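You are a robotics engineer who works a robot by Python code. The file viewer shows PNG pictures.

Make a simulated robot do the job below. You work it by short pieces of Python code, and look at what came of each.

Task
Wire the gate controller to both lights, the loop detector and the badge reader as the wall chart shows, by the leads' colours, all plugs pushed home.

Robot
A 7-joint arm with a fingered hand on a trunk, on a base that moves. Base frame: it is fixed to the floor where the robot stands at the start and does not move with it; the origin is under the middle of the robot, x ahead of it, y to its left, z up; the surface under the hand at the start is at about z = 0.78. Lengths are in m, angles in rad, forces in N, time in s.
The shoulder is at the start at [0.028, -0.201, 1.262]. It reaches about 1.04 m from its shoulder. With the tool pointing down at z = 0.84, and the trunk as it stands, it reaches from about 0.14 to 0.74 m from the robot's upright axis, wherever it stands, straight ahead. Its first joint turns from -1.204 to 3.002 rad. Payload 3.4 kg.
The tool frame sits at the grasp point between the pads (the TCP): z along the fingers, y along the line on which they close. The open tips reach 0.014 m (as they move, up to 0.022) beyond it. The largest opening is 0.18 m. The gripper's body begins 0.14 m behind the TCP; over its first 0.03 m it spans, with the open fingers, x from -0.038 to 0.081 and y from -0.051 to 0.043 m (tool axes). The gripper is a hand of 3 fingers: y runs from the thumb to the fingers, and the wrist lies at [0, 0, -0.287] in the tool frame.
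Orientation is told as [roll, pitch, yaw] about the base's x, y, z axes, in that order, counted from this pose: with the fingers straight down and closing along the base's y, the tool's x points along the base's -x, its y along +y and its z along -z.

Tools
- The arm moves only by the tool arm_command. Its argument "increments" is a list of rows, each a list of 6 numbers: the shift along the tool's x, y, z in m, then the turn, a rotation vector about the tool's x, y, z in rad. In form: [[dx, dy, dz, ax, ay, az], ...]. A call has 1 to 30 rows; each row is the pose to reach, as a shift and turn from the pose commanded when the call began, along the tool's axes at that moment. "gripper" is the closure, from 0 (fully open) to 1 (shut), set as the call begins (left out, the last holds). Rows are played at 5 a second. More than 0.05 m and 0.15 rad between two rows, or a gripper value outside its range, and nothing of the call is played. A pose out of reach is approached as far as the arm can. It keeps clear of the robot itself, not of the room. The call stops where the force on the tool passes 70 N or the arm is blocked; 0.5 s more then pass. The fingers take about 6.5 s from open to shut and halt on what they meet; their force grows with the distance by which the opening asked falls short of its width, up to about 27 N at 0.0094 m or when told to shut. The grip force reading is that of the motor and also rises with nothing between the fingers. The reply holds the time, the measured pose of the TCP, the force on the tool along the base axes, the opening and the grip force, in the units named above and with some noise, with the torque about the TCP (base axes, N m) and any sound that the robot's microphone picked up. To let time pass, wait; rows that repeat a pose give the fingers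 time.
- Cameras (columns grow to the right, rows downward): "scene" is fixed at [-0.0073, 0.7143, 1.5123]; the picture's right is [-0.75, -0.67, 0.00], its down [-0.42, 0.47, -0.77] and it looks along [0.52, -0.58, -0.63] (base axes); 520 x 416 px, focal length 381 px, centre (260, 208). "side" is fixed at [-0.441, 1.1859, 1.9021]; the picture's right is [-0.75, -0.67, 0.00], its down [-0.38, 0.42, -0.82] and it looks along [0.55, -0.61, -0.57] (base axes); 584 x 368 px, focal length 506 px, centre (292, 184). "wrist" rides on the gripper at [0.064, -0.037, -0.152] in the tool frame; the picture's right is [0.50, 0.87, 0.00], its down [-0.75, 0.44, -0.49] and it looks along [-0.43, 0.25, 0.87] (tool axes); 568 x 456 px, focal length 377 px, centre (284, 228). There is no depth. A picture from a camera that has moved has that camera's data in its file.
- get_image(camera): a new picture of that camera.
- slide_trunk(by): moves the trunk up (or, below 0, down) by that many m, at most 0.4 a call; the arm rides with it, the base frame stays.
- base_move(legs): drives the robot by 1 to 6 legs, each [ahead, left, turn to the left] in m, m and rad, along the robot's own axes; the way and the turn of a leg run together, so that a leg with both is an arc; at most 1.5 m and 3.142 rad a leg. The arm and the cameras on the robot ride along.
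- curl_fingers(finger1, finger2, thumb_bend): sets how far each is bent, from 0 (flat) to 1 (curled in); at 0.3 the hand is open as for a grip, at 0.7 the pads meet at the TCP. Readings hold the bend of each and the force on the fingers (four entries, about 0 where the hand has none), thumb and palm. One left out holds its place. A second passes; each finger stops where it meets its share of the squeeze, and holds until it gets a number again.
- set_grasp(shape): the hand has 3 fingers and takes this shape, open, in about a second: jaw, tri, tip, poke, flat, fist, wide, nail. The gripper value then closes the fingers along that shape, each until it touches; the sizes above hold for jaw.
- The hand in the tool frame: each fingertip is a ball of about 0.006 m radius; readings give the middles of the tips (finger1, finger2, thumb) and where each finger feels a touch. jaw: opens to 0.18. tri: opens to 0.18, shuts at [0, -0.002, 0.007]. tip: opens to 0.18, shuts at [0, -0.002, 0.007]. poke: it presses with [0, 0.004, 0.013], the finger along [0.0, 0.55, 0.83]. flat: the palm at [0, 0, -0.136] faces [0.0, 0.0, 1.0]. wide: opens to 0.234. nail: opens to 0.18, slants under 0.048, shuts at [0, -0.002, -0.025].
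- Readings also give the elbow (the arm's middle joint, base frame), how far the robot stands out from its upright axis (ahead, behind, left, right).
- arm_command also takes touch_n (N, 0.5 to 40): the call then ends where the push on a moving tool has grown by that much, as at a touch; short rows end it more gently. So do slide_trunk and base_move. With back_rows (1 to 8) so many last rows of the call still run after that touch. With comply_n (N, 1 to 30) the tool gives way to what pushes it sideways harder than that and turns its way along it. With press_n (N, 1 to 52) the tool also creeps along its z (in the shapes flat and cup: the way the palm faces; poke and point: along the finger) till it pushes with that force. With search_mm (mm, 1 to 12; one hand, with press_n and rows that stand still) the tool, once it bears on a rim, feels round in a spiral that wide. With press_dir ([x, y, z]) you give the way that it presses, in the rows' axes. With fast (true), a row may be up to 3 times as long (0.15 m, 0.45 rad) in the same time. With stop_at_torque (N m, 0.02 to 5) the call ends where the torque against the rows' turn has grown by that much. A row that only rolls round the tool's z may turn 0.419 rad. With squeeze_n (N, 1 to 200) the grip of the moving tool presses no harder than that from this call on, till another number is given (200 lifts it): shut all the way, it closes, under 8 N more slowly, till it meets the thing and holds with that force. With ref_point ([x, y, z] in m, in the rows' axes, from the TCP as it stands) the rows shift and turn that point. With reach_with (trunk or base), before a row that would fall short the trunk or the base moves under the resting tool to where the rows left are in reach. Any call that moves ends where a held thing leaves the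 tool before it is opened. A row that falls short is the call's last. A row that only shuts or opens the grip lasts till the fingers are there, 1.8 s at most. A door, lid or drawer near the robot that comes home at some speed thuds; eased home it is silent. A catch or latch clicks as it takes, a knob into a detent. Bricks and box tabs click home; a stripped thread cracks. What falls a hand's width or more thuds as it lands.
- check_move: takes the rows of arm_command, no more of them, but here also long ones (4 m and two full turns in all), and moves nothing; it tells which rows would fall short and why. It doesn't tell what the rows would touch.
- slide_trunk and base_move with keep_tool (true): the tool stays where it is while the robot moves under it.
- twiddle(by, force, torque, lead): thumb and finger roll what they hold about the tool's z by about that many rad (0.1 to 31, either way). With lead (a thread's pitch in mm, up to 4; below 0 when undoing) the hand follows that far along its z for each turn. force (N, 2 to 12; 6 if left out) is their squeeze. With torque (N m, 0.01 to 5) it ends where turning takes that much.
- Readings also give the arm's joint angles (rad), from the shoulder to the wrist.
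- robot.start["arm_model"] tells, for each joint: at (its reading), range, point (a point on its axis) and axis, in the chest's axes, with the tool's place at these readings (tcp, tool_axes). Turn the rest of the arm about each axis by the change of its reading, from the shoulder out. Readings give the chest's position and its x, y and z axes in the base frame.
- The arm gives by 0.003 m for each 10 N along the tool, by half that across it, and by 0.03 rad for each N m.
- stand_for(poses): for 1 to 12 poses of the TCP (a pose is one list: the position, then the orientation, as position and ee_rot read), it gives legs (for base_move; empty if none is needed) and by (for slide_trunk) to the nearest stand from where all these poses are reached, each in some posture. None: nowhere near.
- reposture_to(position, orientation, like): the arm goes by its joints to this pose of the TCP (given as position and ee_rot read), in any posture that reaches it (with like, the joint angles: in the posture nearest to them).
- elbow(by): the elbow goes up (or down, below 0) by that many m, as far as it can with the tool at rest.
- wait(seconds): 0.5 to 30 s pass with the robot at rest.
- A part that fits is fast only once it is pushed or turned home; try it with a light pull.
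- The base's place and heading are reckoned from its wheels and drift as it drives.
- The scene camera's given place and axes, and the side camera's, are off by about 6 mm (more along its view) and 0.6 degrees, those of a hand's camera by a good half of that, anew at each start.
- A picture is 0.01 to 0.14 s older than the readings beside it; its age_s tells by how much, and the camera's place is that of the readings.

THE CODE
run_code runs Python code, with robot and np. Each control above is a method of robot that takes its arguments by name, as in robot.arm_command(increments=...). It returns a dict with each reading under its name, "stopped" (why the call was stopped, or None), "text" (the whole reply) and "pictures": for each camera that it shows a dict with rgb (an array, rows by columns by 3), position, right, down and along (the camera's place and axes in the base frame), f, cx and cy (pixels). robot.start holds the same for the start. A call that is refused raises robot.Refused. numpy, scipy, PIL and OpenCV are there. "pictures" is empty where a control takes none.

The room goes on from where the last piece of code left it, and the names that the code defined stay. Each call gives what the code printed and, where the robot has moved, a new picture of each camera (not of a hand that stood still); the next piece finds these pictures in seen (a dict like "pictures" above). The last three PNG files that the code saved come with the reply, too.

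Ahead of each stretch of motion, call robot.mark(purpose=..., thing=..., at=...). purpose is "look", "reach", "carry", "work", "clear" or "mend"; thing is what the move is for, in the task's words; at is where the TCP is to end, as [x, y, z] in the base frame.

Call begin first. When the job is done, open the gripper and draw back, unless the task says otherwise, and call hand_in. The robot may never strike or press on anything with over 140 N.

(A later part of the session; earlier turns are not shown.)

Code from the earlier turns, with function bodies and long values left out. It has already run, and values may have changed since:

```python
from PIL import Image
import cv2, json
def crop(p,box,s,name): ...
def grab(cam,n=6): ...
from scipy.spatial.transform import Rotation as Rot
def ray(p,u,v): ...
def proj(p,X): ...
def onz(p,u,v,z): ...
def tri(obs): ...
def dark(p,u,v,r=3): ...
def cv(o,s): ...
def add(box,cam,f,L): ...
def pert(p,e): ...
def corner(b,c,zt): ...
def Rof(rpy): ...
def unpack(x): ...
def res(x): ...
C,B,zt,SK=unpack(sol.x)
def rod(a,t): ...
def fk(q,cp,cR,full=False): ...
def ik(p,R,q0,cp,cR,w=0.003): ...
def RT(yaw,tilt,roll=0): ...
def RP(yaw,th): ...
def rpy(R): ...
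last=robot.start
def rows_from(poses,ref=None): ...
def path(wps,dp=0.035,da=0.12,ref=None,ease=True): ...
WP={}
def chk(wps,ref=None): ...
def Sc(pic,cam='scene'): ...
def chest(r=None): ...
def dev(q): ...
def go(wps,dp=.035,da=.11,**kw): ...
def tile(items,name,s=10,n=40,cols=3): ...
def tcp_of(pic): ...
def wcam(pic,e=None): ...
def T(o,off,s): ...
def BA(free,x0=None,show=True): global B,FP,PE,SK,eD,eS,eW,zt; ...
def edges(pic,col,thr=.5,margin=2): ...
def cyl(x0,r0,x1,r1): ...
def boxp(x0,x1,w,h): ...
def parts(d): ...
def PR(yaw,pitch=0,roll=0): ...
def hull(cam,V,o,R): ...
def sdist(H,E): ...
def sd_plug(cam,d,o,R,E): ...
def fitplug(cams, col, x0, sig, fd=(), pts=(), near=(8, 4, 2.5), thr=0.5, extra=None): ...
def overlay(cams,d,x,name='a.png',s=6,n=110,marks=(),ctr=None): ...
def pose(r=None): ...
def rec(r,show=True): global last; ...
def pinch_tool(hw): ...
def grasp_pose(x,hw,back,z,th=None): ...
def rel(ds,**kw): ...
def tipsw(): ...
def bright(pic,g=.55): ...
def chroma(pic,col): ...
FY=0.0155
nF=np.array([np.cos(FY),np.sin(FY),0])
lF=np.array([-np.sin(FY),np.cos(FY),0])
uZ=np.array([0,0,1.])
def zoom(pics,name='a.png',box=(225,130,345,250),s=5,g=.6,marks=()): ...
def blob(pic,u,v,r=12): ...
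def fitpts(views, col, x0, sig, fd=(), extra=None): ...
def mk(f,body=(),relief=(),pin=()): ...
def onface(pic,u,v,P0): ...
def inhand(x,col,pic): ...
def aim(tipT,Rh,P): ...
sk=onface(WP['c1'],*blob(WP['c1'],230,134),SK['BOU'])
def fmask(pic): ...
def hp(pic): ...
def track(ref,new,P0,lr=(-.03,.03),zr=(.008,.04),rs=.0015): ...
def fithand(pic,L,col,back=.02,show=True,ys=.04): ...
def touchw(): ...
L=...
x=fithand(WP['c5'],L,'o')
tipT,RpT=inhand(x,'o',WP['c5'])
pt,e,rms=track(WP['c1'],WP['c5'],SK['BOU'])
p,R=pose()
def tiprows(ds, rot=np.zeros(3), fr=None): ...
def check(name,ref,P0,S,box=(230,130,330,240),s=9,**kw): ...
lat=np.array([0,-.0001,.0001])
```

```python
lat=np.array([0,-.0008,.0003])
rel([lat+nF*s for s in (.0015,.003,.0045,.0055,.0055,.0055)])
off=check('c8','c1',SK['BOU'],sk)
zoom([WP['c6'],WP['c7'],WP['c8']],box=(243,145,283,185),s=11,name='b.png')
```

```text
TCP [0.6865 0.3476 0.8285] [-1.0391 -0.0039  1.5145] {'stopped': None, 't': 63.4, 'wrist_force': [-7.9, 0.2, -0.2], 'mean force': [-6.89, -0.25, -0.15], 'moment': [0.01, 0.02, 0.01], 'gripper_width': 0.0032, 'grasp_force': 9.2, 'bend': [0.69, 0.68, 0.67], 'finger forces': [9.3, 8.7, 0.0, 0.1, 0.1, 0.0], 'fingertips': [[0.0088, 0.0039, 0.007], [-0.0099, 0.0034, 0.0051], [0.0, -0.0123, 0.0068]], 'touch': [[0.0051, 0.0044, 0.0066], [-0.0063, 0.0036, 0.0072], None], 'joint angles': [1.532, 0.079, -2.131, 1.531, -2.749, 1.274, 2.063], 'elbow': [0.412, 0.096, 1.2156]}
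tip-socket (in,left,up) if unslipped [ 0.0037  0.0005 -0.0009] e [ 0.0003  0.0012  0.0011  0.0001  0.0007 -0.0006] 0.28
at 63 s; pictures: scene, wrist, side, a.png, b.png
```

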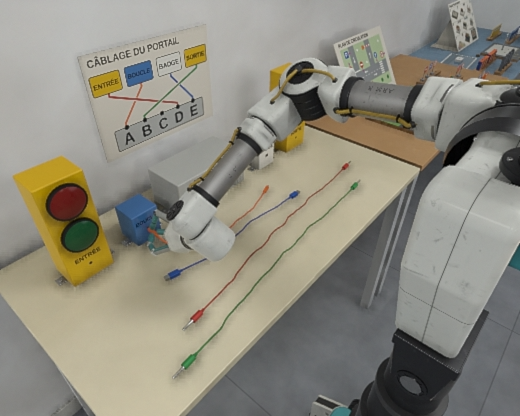

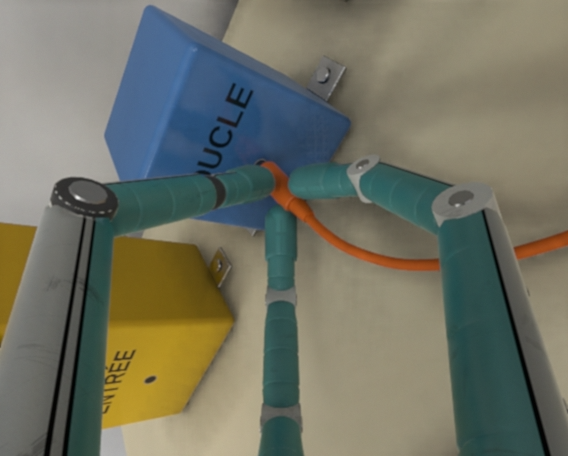

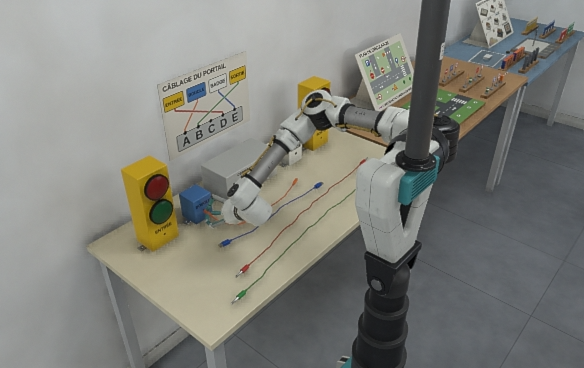

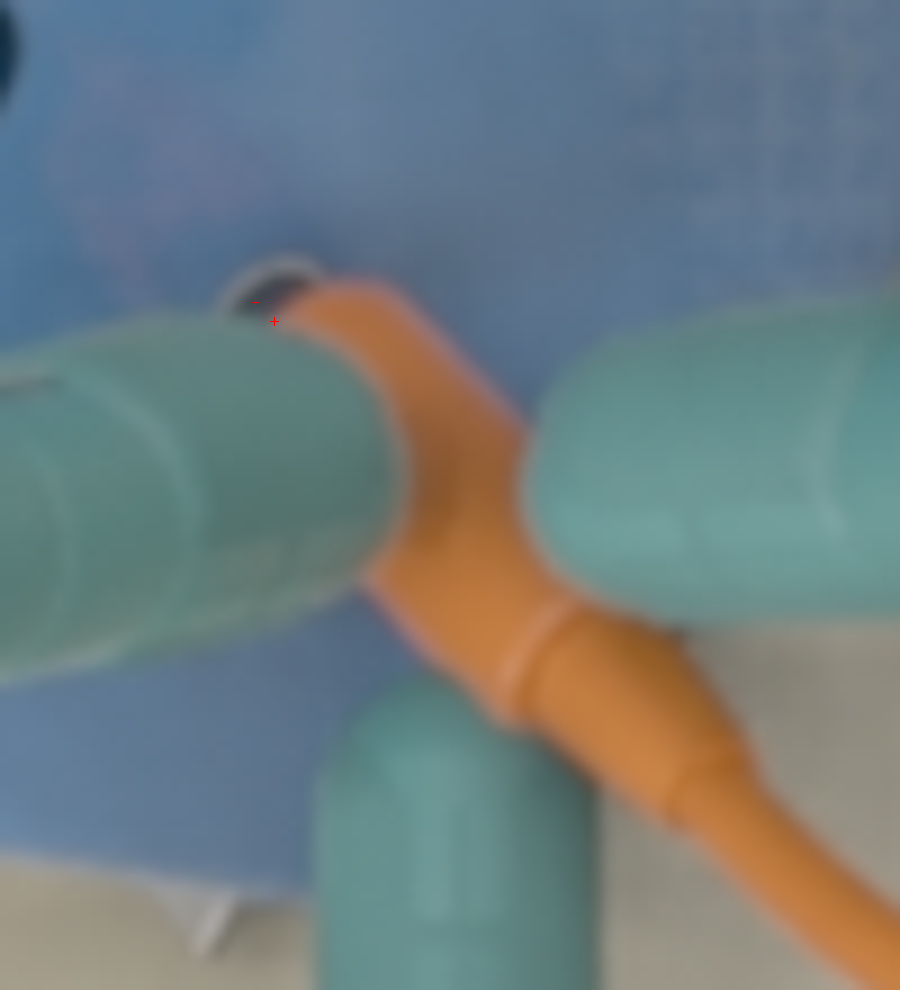

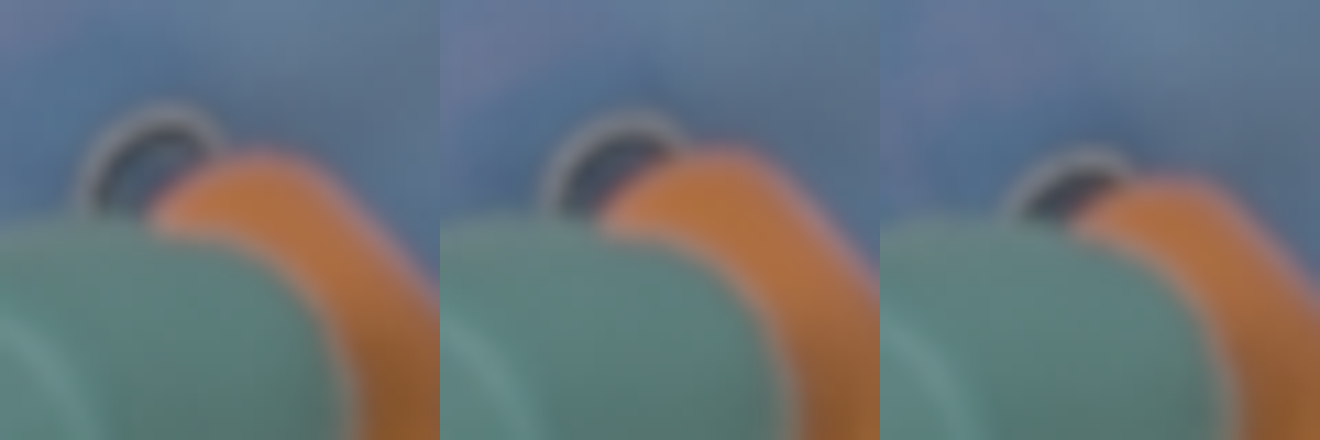

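```python
rel([nF*s for s in (.0015,.003,.003,.003)])
off=check('c9','c1',SK['BOU'],sk)
zoom([WP['c7'],WP['c8'],WP['c9']],box=(243,145,283,185),s=11,name='b.png')
```

```text
TCP [0.6889 0.3472 0.8295] [-1.0385 -0.0032  1.5153] {'stopped': None, 't': 64.3, 'wrist_force': [-8.8, 0.0, -0.2], 'mean force': [-8.43, -0.19, 0.18], 'moment': [-0.03, 0.05, 0.05], 'gripper_width': 0.0038, 'grasp_force': 8.8, 'bend': [0.68, 0.69, 0.67], 'finger forces': [9.5, 8.8, 0.0, 0.1, 0.1, 0.0], 'fingertips': [[0.0088, 0.0039, 0.007], [-0.009, 0.0041, 0.0058], [0.0, -0.0123, 0.0068]], 'touch': [[0.0062, 0.005, 0.0073], [-0.0056, 0.0049, 0.0063], None], 'joint angles': [1.532, 0.079, -2.129, 1.524, -2.747, 1.269, 2.059], 'elbow': [0.412, 0.096, 1.2156]}
tip-socket (in,left,up) if unslipped [ 0.0053  0.0006 -0.0006] e [-0.0005  0.0018  0.0005  0.0009  0.0003 -0.0011] 0.31
at 64 s; pictures: scene, wrist, side, a.png, b.png
```

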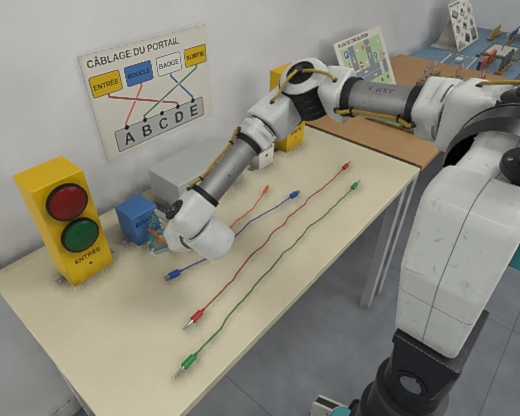

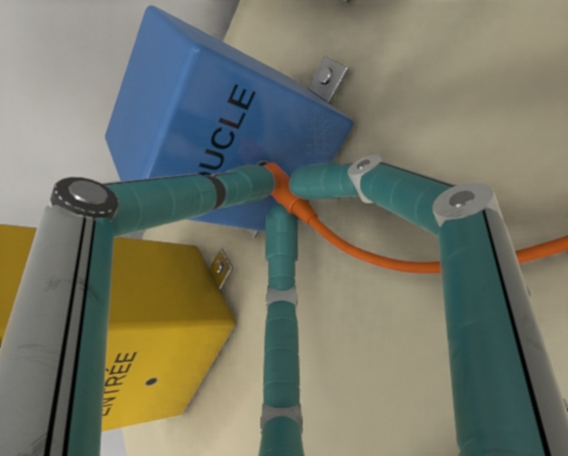

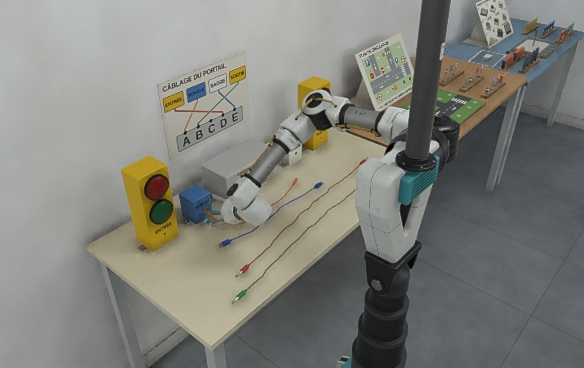

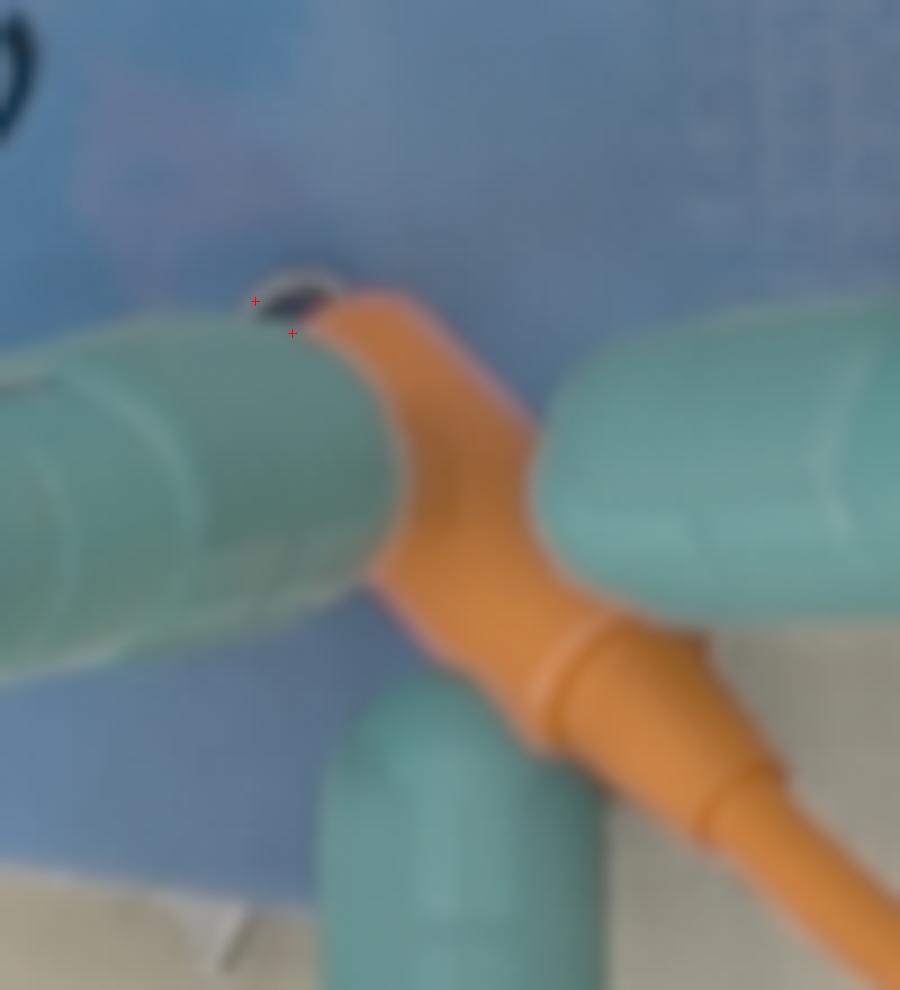

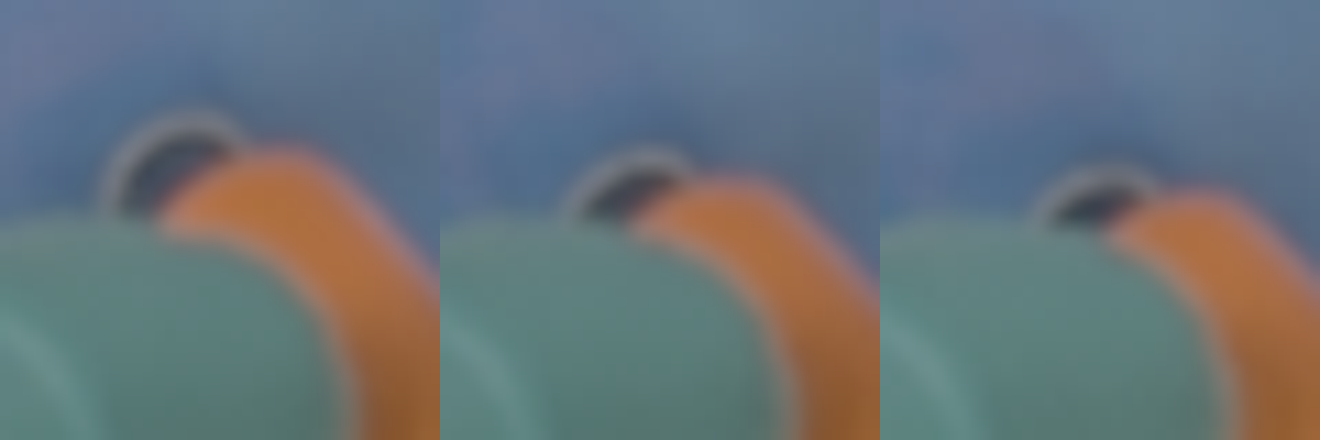

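```python
f9=T((230,130),(0,0),9)
LL={'c6':mk(f9,[(335,258),(280,280),(245,312),(375,273),(480,385),(362,578),(410,642),(470,692)],[(718,715),(630,795),(570,755),(680,660)]),
'c7':mk(f9,[(350,254),(290,275),(252,315),(390,270),(500,395),(367,582),(415,642),(490,707)],[(735,745),(650,818),(580,765),(700,680)]),
'c8':mk(f9,[(370,282),(310,295),(290,312),(400,297),(510,408),(365,580),(420,648),(515,730)],[(757,765),(675,828),(600,783),(730,710)]),
'c9':mk(f9,[(390,290),(340,305),(315,322),(420,308),(520,410),(372,578),(430,650),(530,735),(560,755),(712,650)],[(792,782),(705,850),(640,808),(755,715)])}
for k,L in LL.items():
    pt,e,_=track(WP['c1'],WP[k],SK['BOU']);S=sk-e[:3]
    x,_=fitpts([(wcam(WP[k]),L)],'o',np.r_[S-nF*.007,FY,0,0],[.005,.005,.005,.2,.2,.001],extra=lambda o,R:np.r_[(o+R[:,0]*.0084-S)[1:]/.0004])
    p,R=tcp_of(WP[k]);print(k,x[:3]+PR(*x[3:])[:,0]*.0084-S,PR(*x[3:]).T@(p+R@np.array([-.0004,.003,.0065])-x[:3]))
crop(grab('scene',6),(130,200,200,270),12,'a.png');crop(grab('side',6),(190,190,250,250),12,'b.png')
```

```text
fit [ 0.7159  0.3485  0.8224 -0.0307  0.0992  0.    ] {} rms 0.46 sd [0.0009 0.0003 0.0005 0.0162 0.0348 0.001 ]
c6 [ 0.0012 -0.0002  0.0001] [-0.0289 -0.0013  0.0039]
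fit [ 0.7174  0.349   0.8219 -0.0678  0.1321 -0.    ] {} rms 0.56 sd [0.0011 0.0003 0.0005 0.0202 0.04   0.001 ]
c7 [ 0.003  -0.0003  0.0001] [-0.0281 -0.0016  0.0047]
fit [ 0.7167  0.3481  0.8216 -0.0195  0.0916  0.    ] {} rms 0.48 sd [0.0009 0.0003 0.0005 0.0156 0.0329 0.001 ]
c8 [ 0.0026 -0.0003  0.0001] [-0.0259 -0.0008  0.0034]
fit [ 0.7177  0.3475  0.8221 -0.0183  0.1043  0.    ] {} rms 0.65 sd [0.001  0.0003 0.0005 0.0163 0.0347 0.001 ]
c9 [ 0.0028 -0.0003  0.    ] [-0.0244 -0.0005  0.004 ]
at 64 s; pictures: a.png, b.png
```

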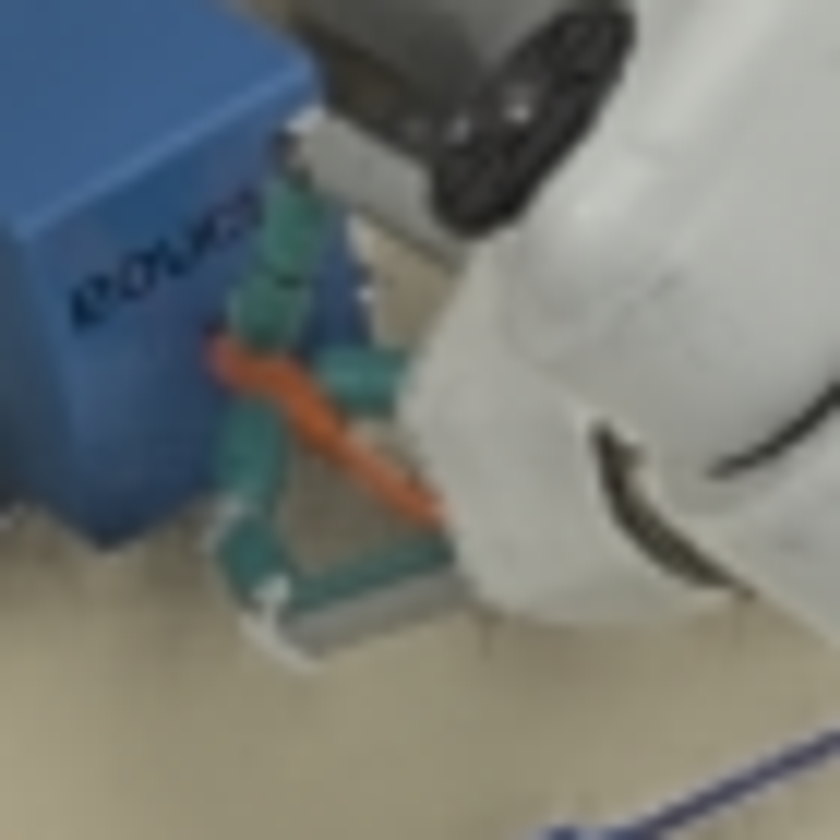

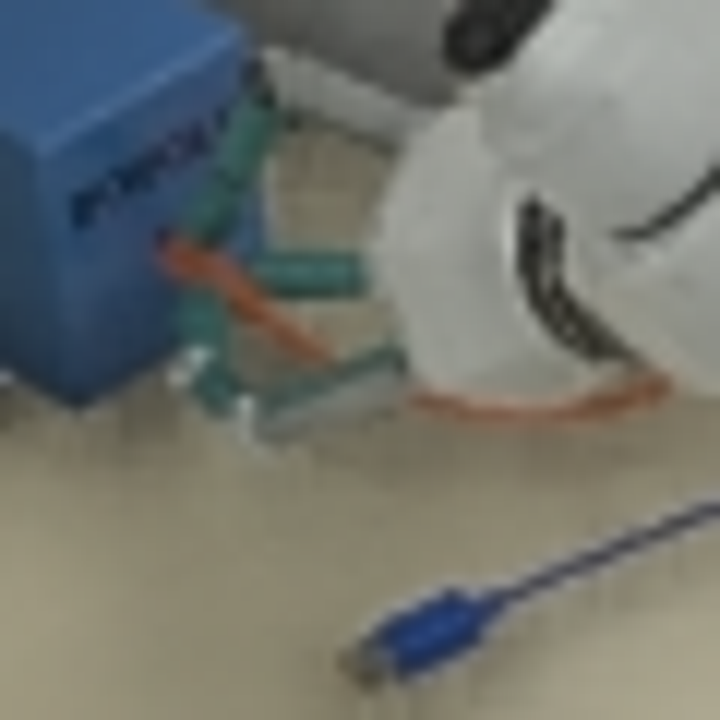

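```python
p,R=pose();tipT=R.T@(sk-e[:3]-p)
rel(tiprows([-nF*.001]*6,lF*.085+uZ*.02,[.25,.5,.75,1]))
off=check('c10','c1',SK['BOU'],sk)
zoom([WP['c8'],WP['c9'],WP['c10']],box=(243,145,283,185),s=11,name='b.png')
```

```text
TCP [0.6891 0.3478 0.8332] [-0.9558  0.0021  1.5273] {'stopped': None, 't': 65.6, 'wrist_force': [-6.6, 0.1, -0.6], 'mean force': [-6.97, -0.42, -0.54], 'moment': [-0.02, 0.06, -0.02], 'gripper_width': 0.0037, 'grasp_force': 9.1, 'bend': [0.68, 0.69, 0.67], 'finger forces': [8.8, 8.4, 0.0, 0.0, 0.0, 0.1], 'fingertips': [[0.0088, 0.0039, 0.007], [-0.009, 0.0041, 0.0058], [0.0, -0.0123, 0.0068]], 'touch': [[0.0063, 0.0057, 0.007], [-0.0061, 0.0048, 0.0068], None], 'joint angles': [1.564, 0.106, -2.101, 1.518, -2.642, 1.197, 1.969], 'elbow': [0.4102, 0.0884, 1.2327]}
tip-socket (in,left,up) if unslipped [ 0.0003 -0.0002  0.0002] e [ 0.0003  0.0006 -0.0002  0.0001  0.0004 -0.0003] 0.25
at 66 s; pictures: scene, wrist, side, a.png, b.png
```

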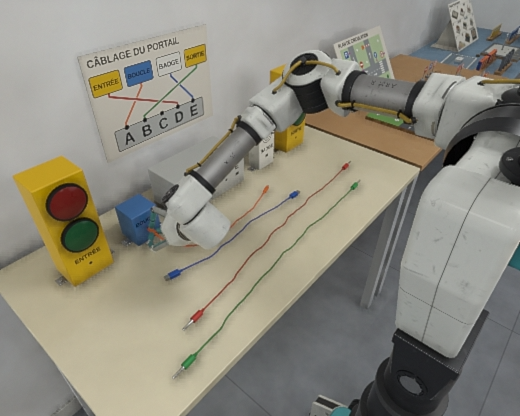

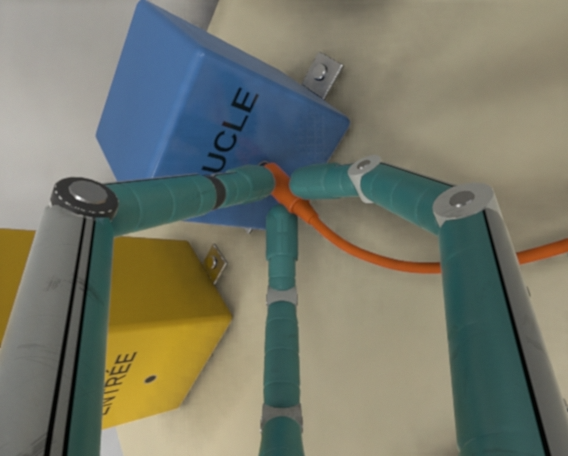

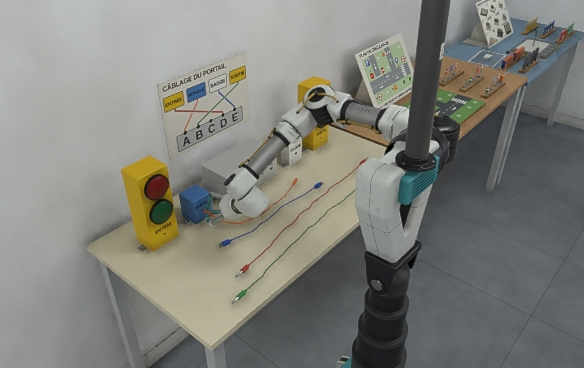

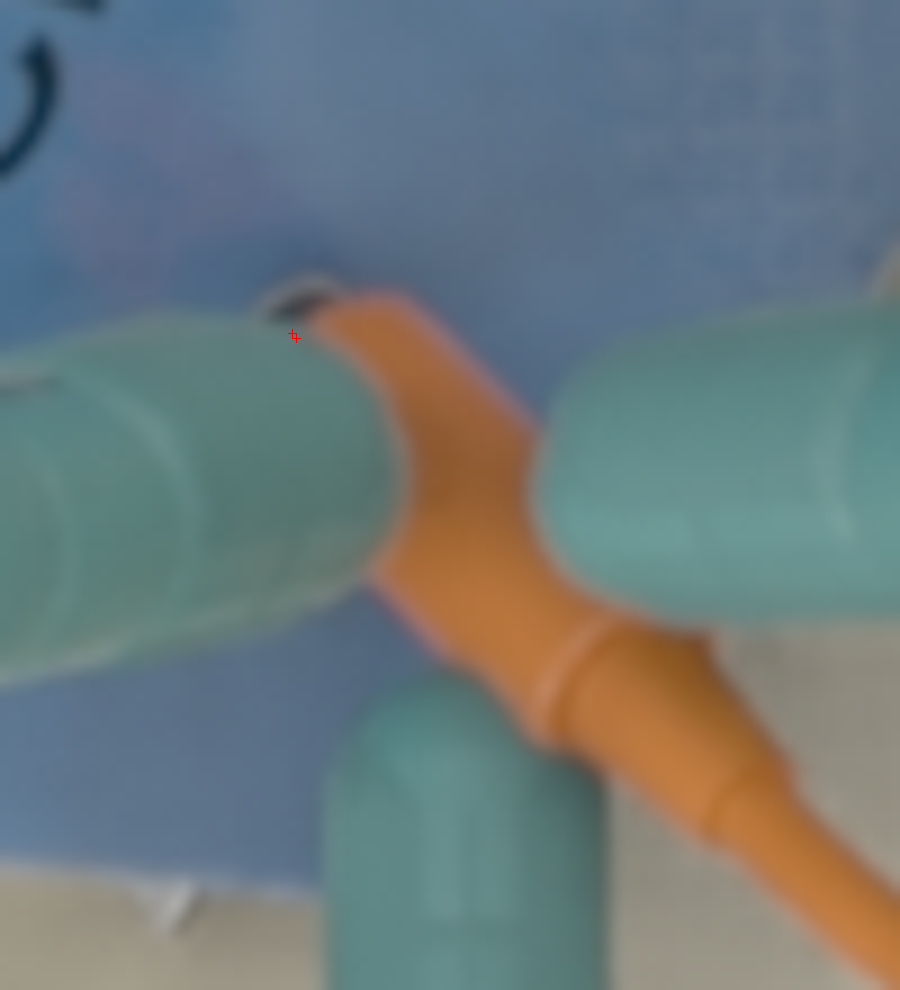

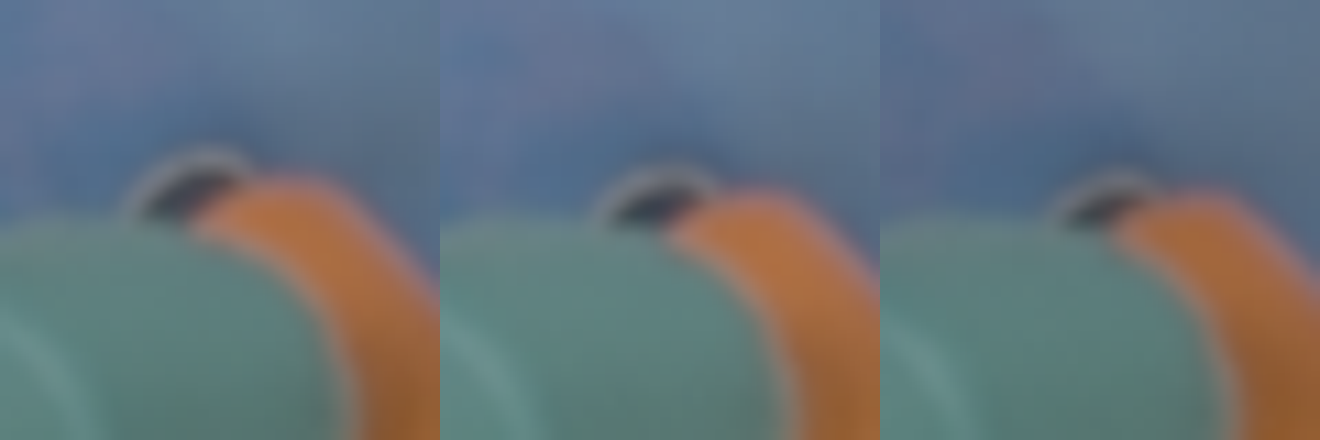

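```python
rel(tiprows([-nF*.002,-nF*.004]+[-nF*.0065]*4,-lF*.04,[.4,.8,1]))
off=check('c11','c1',SK['BOU'],sk)
zoom([WP['c9'],WP['c10'],WP['c11']],box=(243,145,283,185),s=11,name='b.png')
```

```text
TCP [0.6868 0.3452 0.8309] [-0.9986  0.0029  1.5271] {'stopped': None, 't': 67.4, 'wrist_force': [1.5, 0.4, -1.8], 'mean force': [0.71, 0.28, -0.35], 'moment': [0.01, -0.01, 0.01], 'gripper_width': 0.0024, 'grasp_force': 7.5, 'bend': [0.69, 0.69, 0.67], 'finger forces': [7.2, 7.4, 0.1, 0.1, 0.0, 0.1], 'fingertips': [[0.0093, 0.0032, 0.0068], [-0.0095, 0.0027, 0.0063], [0.0, -0.0123, 0.0068]], 'touch': [[0.0042, 0.0046, 0.0071], [-0.0061, 0.0043, 0.0068], None], 'joint angles': [1.552, 0.103, -2.115, 1.541, -2.704, 1.237, 2.014], 'elbow': [0.4104, 0.0874, 1.2281]}
tip-socket (in,left,up) if unslipped [-0.0016 -0.0013  0.0006] e [ 0.0004  0.0021  0.001   0.0009  0.0008 -0.0005] 0.23
at 67 s; pictures: scene, wrist, side, a.png, b.png
```

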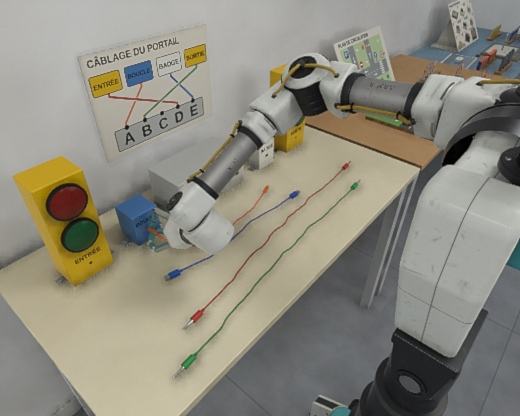

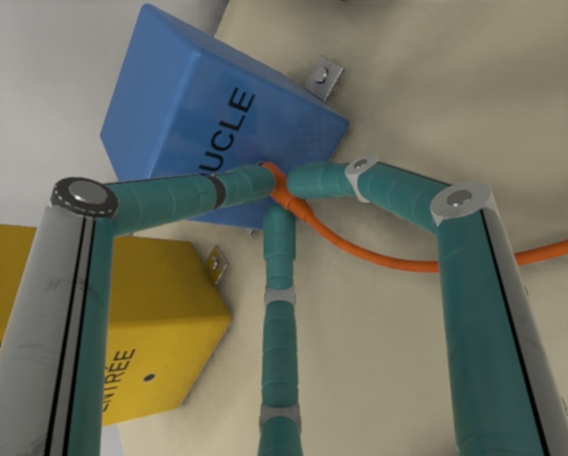

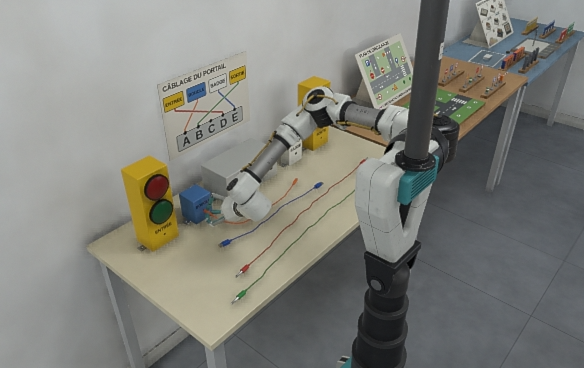

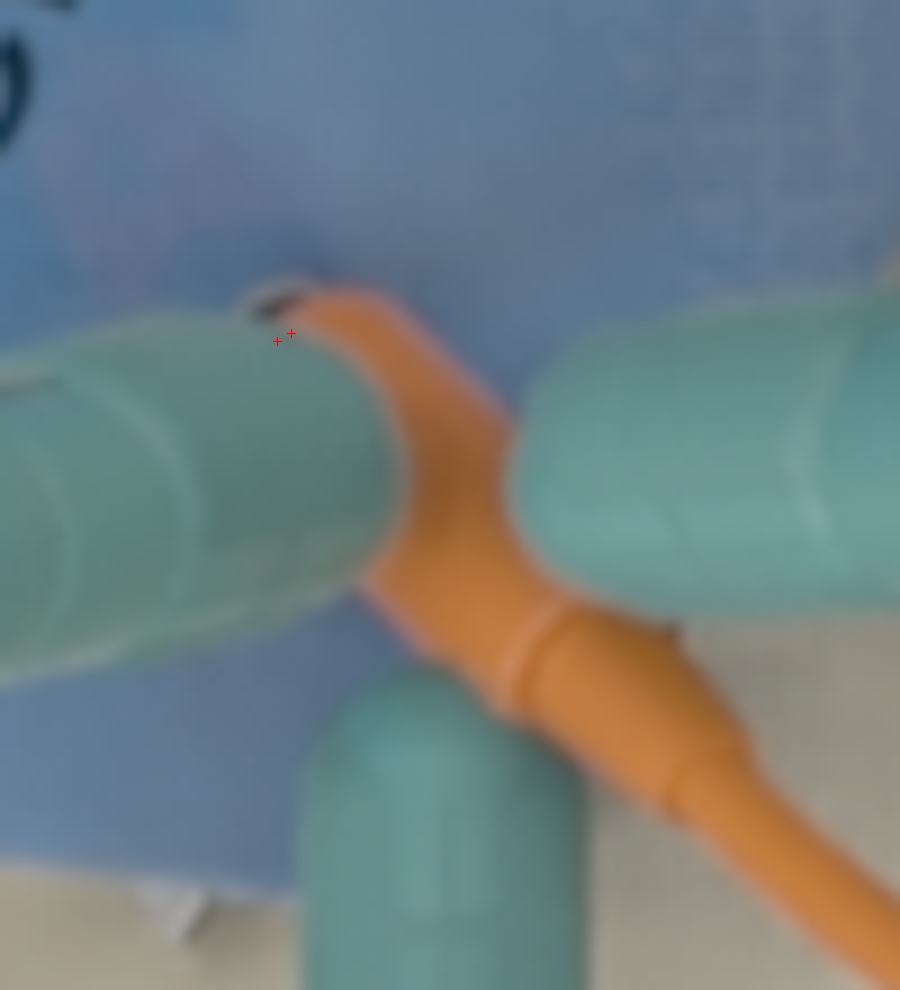

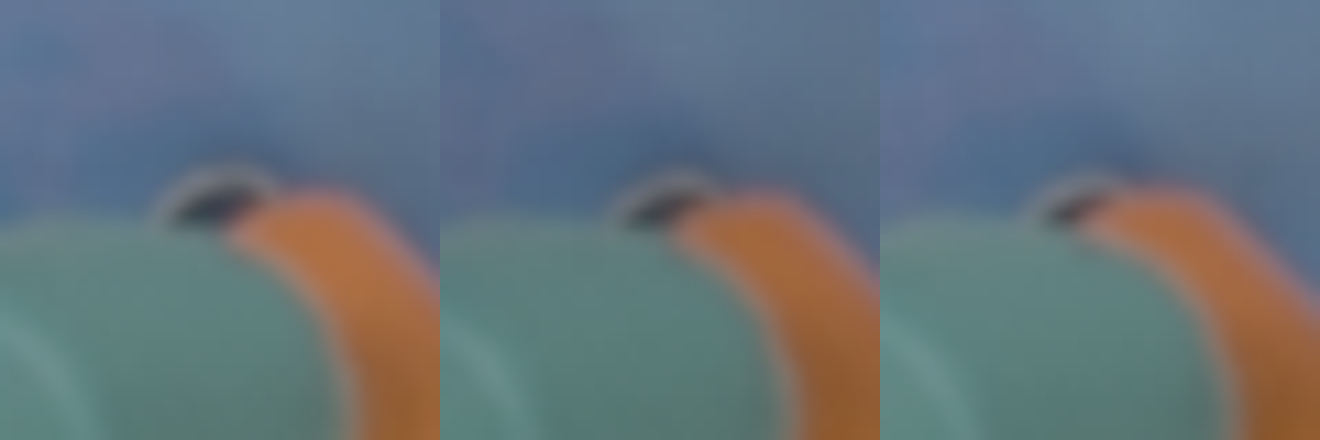

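```python
rel([nF*s for s in (.002,.004,.006,.0075)]+[nF*.0075]*8)
off=check('c12','c1',SK['BOU'],sk)
zoom([WP['c10'],WP['c11'],WP['c12']],box=(243,145,283,185),s=11,name='b.png')
```

```text
TCP [0.6897 0.3471 0.8307] [-0.9921  0.0021  1.5281] {'stopped': None, 't': 69.9, 'wrist_force': [-6.4, -0.6, 0.3], 'mean force': [-6.21, -0.71, 0.33], 'moment': [-0.03, 0.07, 0.03], 'gripper_width': 0.0035, 'grasp_force': 8.6, 'bend': [0.69, 0.69, 0.67], 'finger forces': [9.0, 8.0, 0.1, 0.0, 0.1, 0.0], 'fingertips': [[0.0091, 0.0039, 0.0066], [-0.0096, 0.0037, 0.0066], [0.0, -0.0123, 0.0068]], 'touch': [[0.0062, 0.0049, 0.0073], [-0.0063, 0.0041, 0.0078], None], 'joint angles': [1.548, 0.101, -2.11, 1.527, -2.697, 1.223, 2.002], 'elbow': [0.4108, 0.0887, 1.2256]}
tip-socket (in,left,up) if unslipped [ 0.0001  0.0001 -0.0004] e [-0.0008  0.0015  0.0005 -0.0005  0.001  -0.0004] 0.27
at 70 s; pictures: scene, wrist, side, a.png, b.png
```

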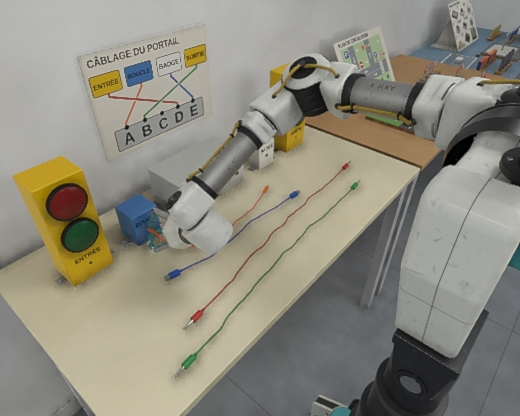

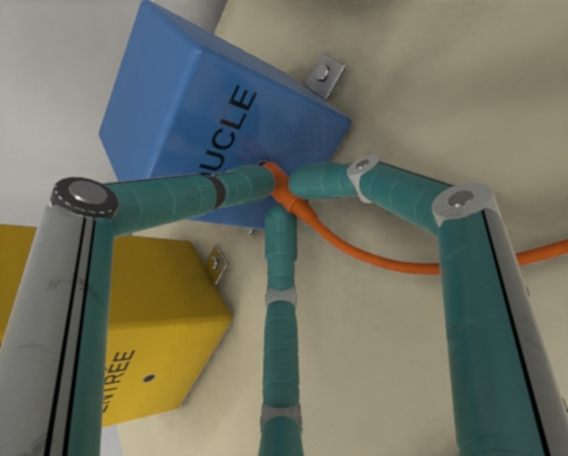

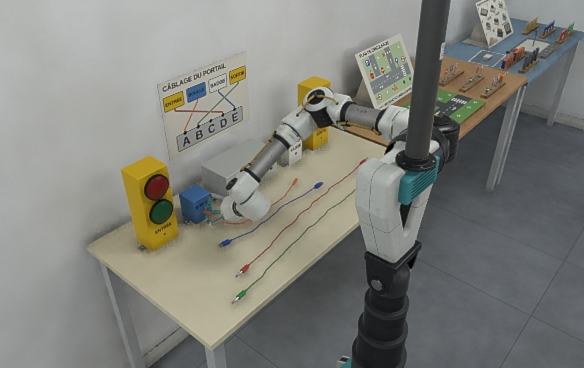

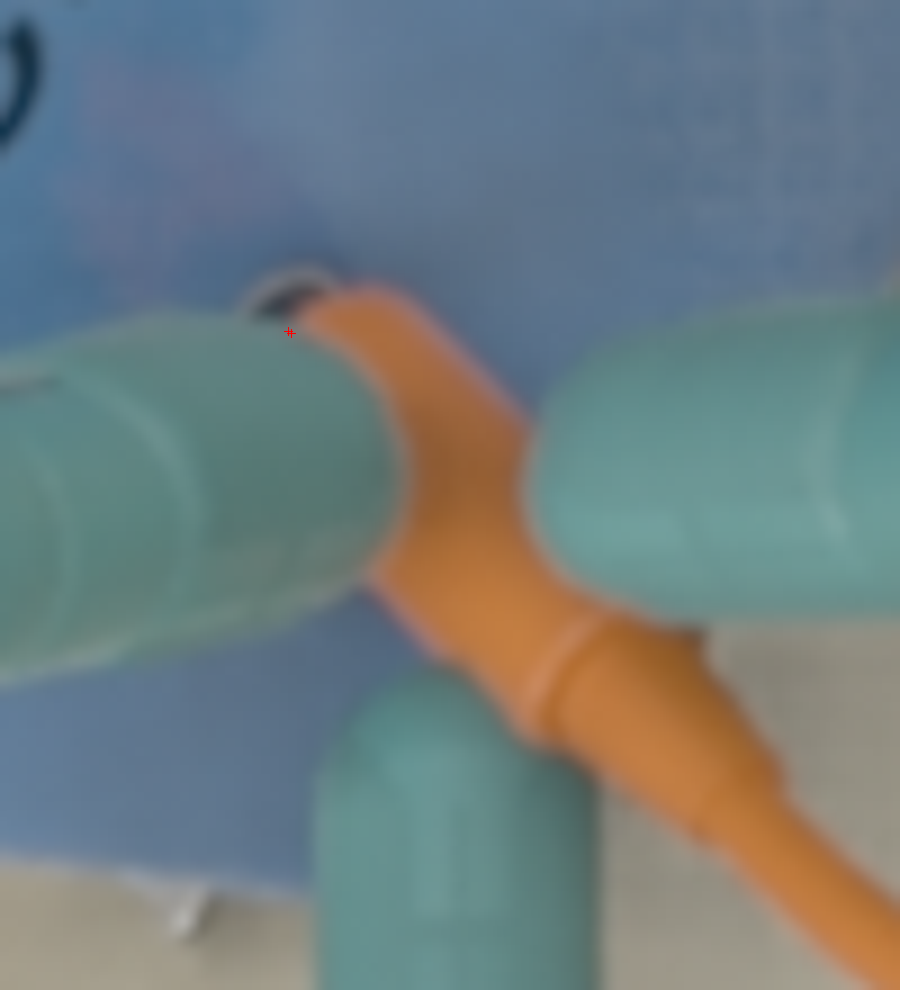

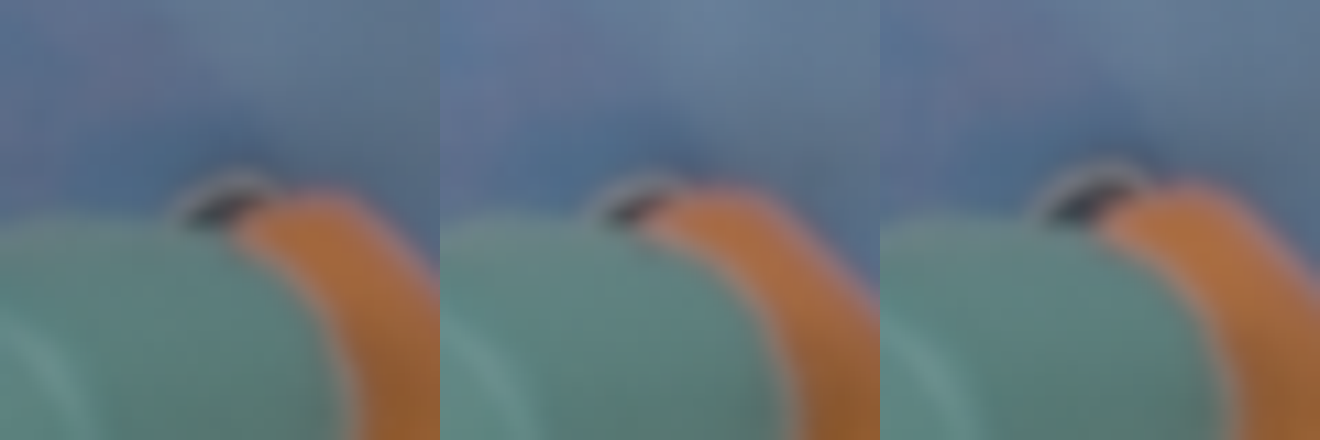

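```python
def drawbox(pic,b,box,s):
    c=wcam(pic);im=np.array(Image.fromarray(bright(pic,.7)['rgb']).crop(box).resize(((box[2]-box[0])*s,(box[3]-box[1])*s),Image.BICUBIC))
    cs=[(a,b_,t) for a in(1,-1) for b_ in(0,1) for t in(0,1)]
    for i in cs:
        for j in cs:
            if i<j and sum(x!=y for x,y in zip(i,j))==1:
                u=[tuple(int(a) for a in np.round((proj(c,corner(b,k,zt))-box[:2])*s)) for k in(i,j)];cv2.line(im,*u,(255,0,0),1)
    return im
Image.fromarray(np.hstack([drawbox(WP[k],B['BOU'],bx,3) for k,bx in(('c1',(55,0,325,250)),('s2',(20,0,280,250)))])).save('a.png')
def RPR(yaw,th,roll):
    f=np.array([np.cos(yaw),np.sin(yaw),0]);return Rot.from_rotvec(f*roll).as_matrix()@RP(yaw,th)
E0=corner(B['BOU'],(1,0,1),zt);print(E0)
for th in(65,70):
    Rr=RPR(.01,np.radians(th),-.65)
    chk([(E0+[-.05,0,.02],Rr),(E0+[0,.005,.008],Rr),(E0+[-.05,0,.02],Rr),(sk+[-.03,0,.003],RP(FY,np.radians(th)))])
    cp,cR=chest()
    for P_,R_ in [(E0+[0,.005,.008],Rr),(sk+[-.03,0,.003],RP(FY,np.radians(th)))]+[(SK[k]+[-.03,0,.003],RP(FY,np.radians(th))) for k in('ENT','A','E','BAD','SOR')]: print(*ik(P_,R_,np.array(last['joint angles']),cp,cR))
```

```text
[0.7226 0.3876 0.8766]
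4 every row is in reach
fingertips at the last pose, as now bent (base frame): [[0.702, 0.34, 0.821], [0.701, 0.359, 0.821], [0.708, 0.349, 0.835]]
[ 1.5709 -0.213  -2.2186  1.2178 -2.6013  1.4244  1.4715] 4.0780193974375454e-05
[ 1.6052 -0.0181 -2.3428  1.5417 -2.8123  1.2389  2.2862] 5.760044120762051e-05
[ 1.3904 -0.2708 -2.0762  1.1174 -2.8026  1.245   1.975 ] 3.82402792785377e-05
[ 1.7453  0.1534 -2.5156  1.7095 -2.8123  1.1484  2.3945] 0.030556714181792743
[ 0.1529  0.6642 -0.1937  1.688  -2.8123  0.5682  0.3893] 0.0005352951380271174
[ 0.4864  1.1444 -0.7776  1.4754 -2.8123  0.2282  0.9466] 0.00045044330888793495
[ 1.0385  1.1918 -1.523   0.9773 -2.8123 -0.247   1.2275] 0.0002078724638699329
4 every row is in reach
fingertips at the last pose, as now bent (base frame): [[0.702, 0.34, 0.821], [0.701, 0.359, 0.822], [0.708, 0.349, 0.836]]
[ 1.5664 -0.2139 -2.2683  1.2618 -2.6852  1.4383  1.5484] 3.2958286173916275e-05
[ 1.6239 -0.1408 -2.4903  1.5147 -2.8123  1.2938  2.4621] 8.169928239914596e-05
[ 1.4044 -0.34   -2.2077  1.0872 -2.8121  1.2718  2.1057] 4.519077891894527e-05
[ 1.7162  0.1081 -2.5156  1.6883 -2.8123  1.2435  2.4238] 0.045827095604973084
[ 0.087   0.5679 -0.0974  1.6613 -2.8123  0.4448  0.263 ] 0.00037469331317709173
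[ 0.2644  1.0388 -0.4768  1.4479 -2.8123  0.1529  0.7753] 0.0003413646666939197
[ 0.9077  1.1669 -1.4021  0.8978 -2.5848 -0.3555  0.9693] 0.00021602171150803695
at 70 s; pictures: scene, wrist, side, a.png
```

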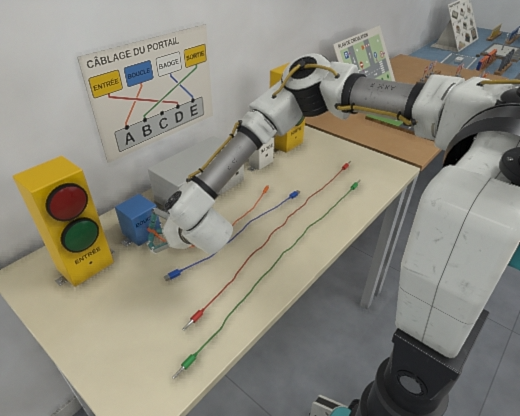

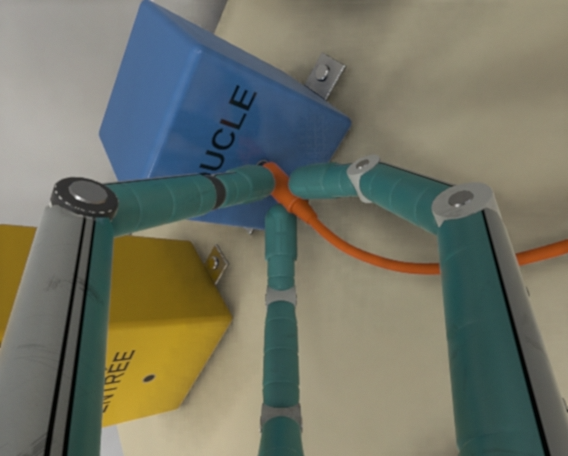

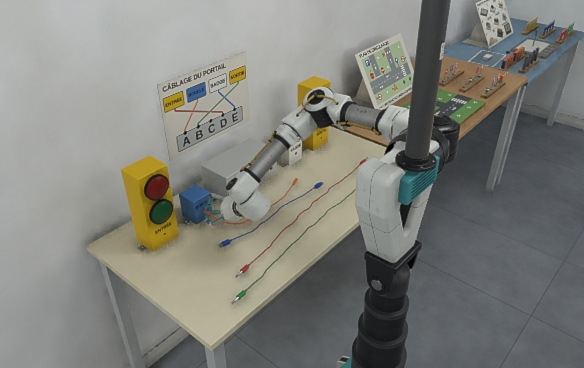

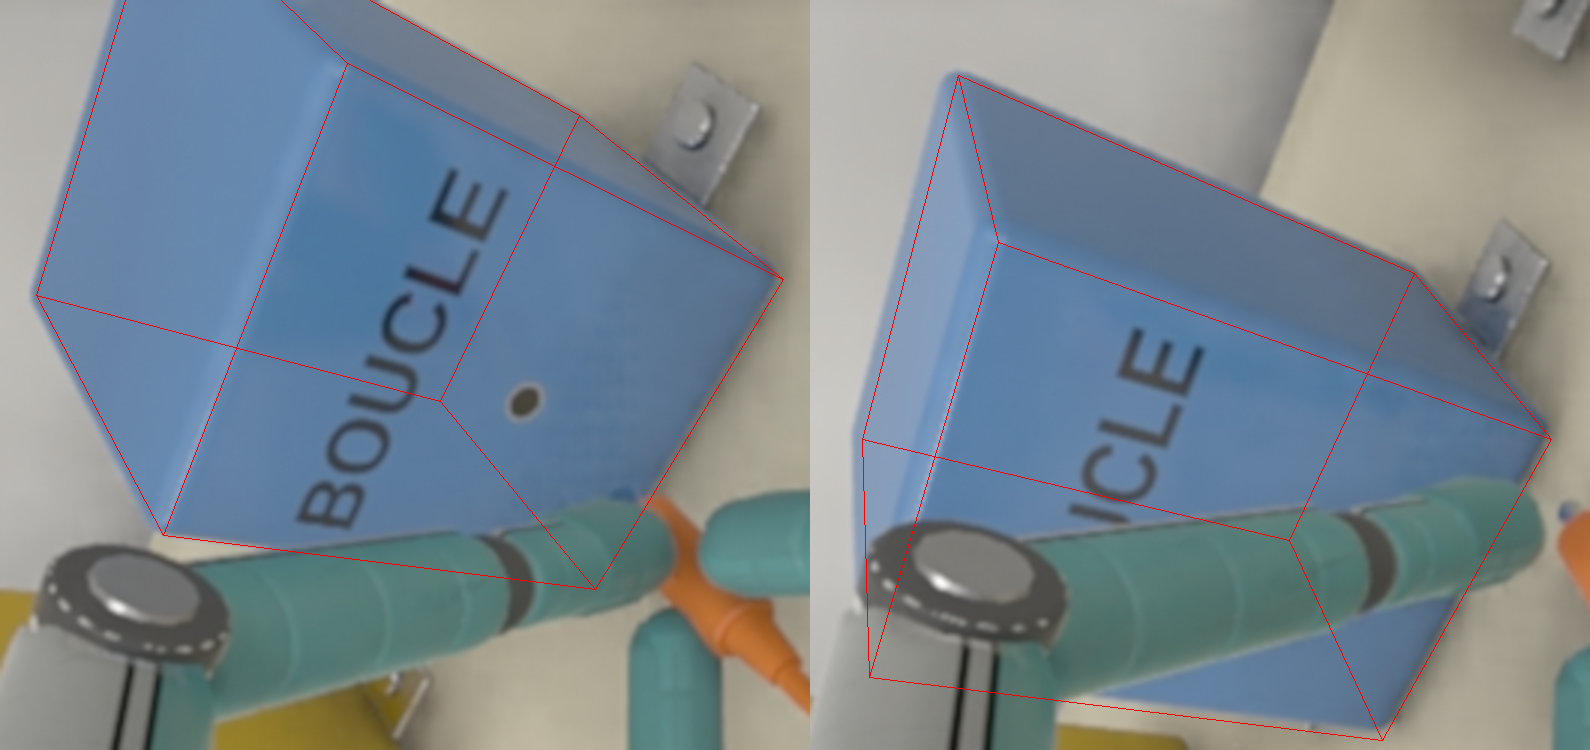

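```python
E1=np.array([.733,.3888,.8784]);RO=-.68;TH=np.radians(63)
Rr=RPR(.015,TH,RO);uR=Rot.from_rotvec(nF*RO).apply(uZ);lR=Rot.from_rotvec(nF*RO).apply(lF)
hT=np.array([-.0002,.0057,.0084]);tg=E1+uR*(.0058+.008)-Rr@hT
robot.mark(purpose='mend',thing='left plug of the orange lead: seat it between all three fingers',at=[float(a) for a in tg-uR*.012])
p,R=pose()
go([(p-nF*.022,R),(np.array([.668,.375,.885]),RPR(.015,TH,RO*.7)),(tg-nF*.03+uR*.005,Rr),(tg,Rr)],dp=.012,da=.1)
WP['e1']=grab('wrist',8)
zoom([WP['e1']],box=(200,100,360,260),s=6,marks=[E1+nF*s for s in(-.01,0,.02,.04,.06)])
```

```text
TCP [0.7313 0.403  0.8962] [-1.109   0.6761  1.581 ] {'stopped': None, 't': 73.4, 'wrist_force': [-0.3, -0.3, -0.2], 'moment': [0.0, -0.01, 0.02], 'gripper_width': 0.0019, 'grasp_force': 8.1, 'bend': [0.69, 0.69, 0.67], 'finger forces': [7.2, 7.4, 0.0, 0.0, 0.0, 0.0], 'fingertips': [[0.0093, 0.003, 0.0063], [-0.0105, 0.002, 0.0058], [0.0, -0.0123, 0.0068]], 'touch': [[0.0048, 0.0038, 0.0078], [-0.0059, 0.0029, 0.007], None], 'joint angles': [1.588, -0.258, -2.213, 1.141, -2.536, 1.412, 1.398], 'elbow': [0.3928, 0.2249, 1.2377]}
at 73 s; pictures: scene, wrist, side, a.png
```

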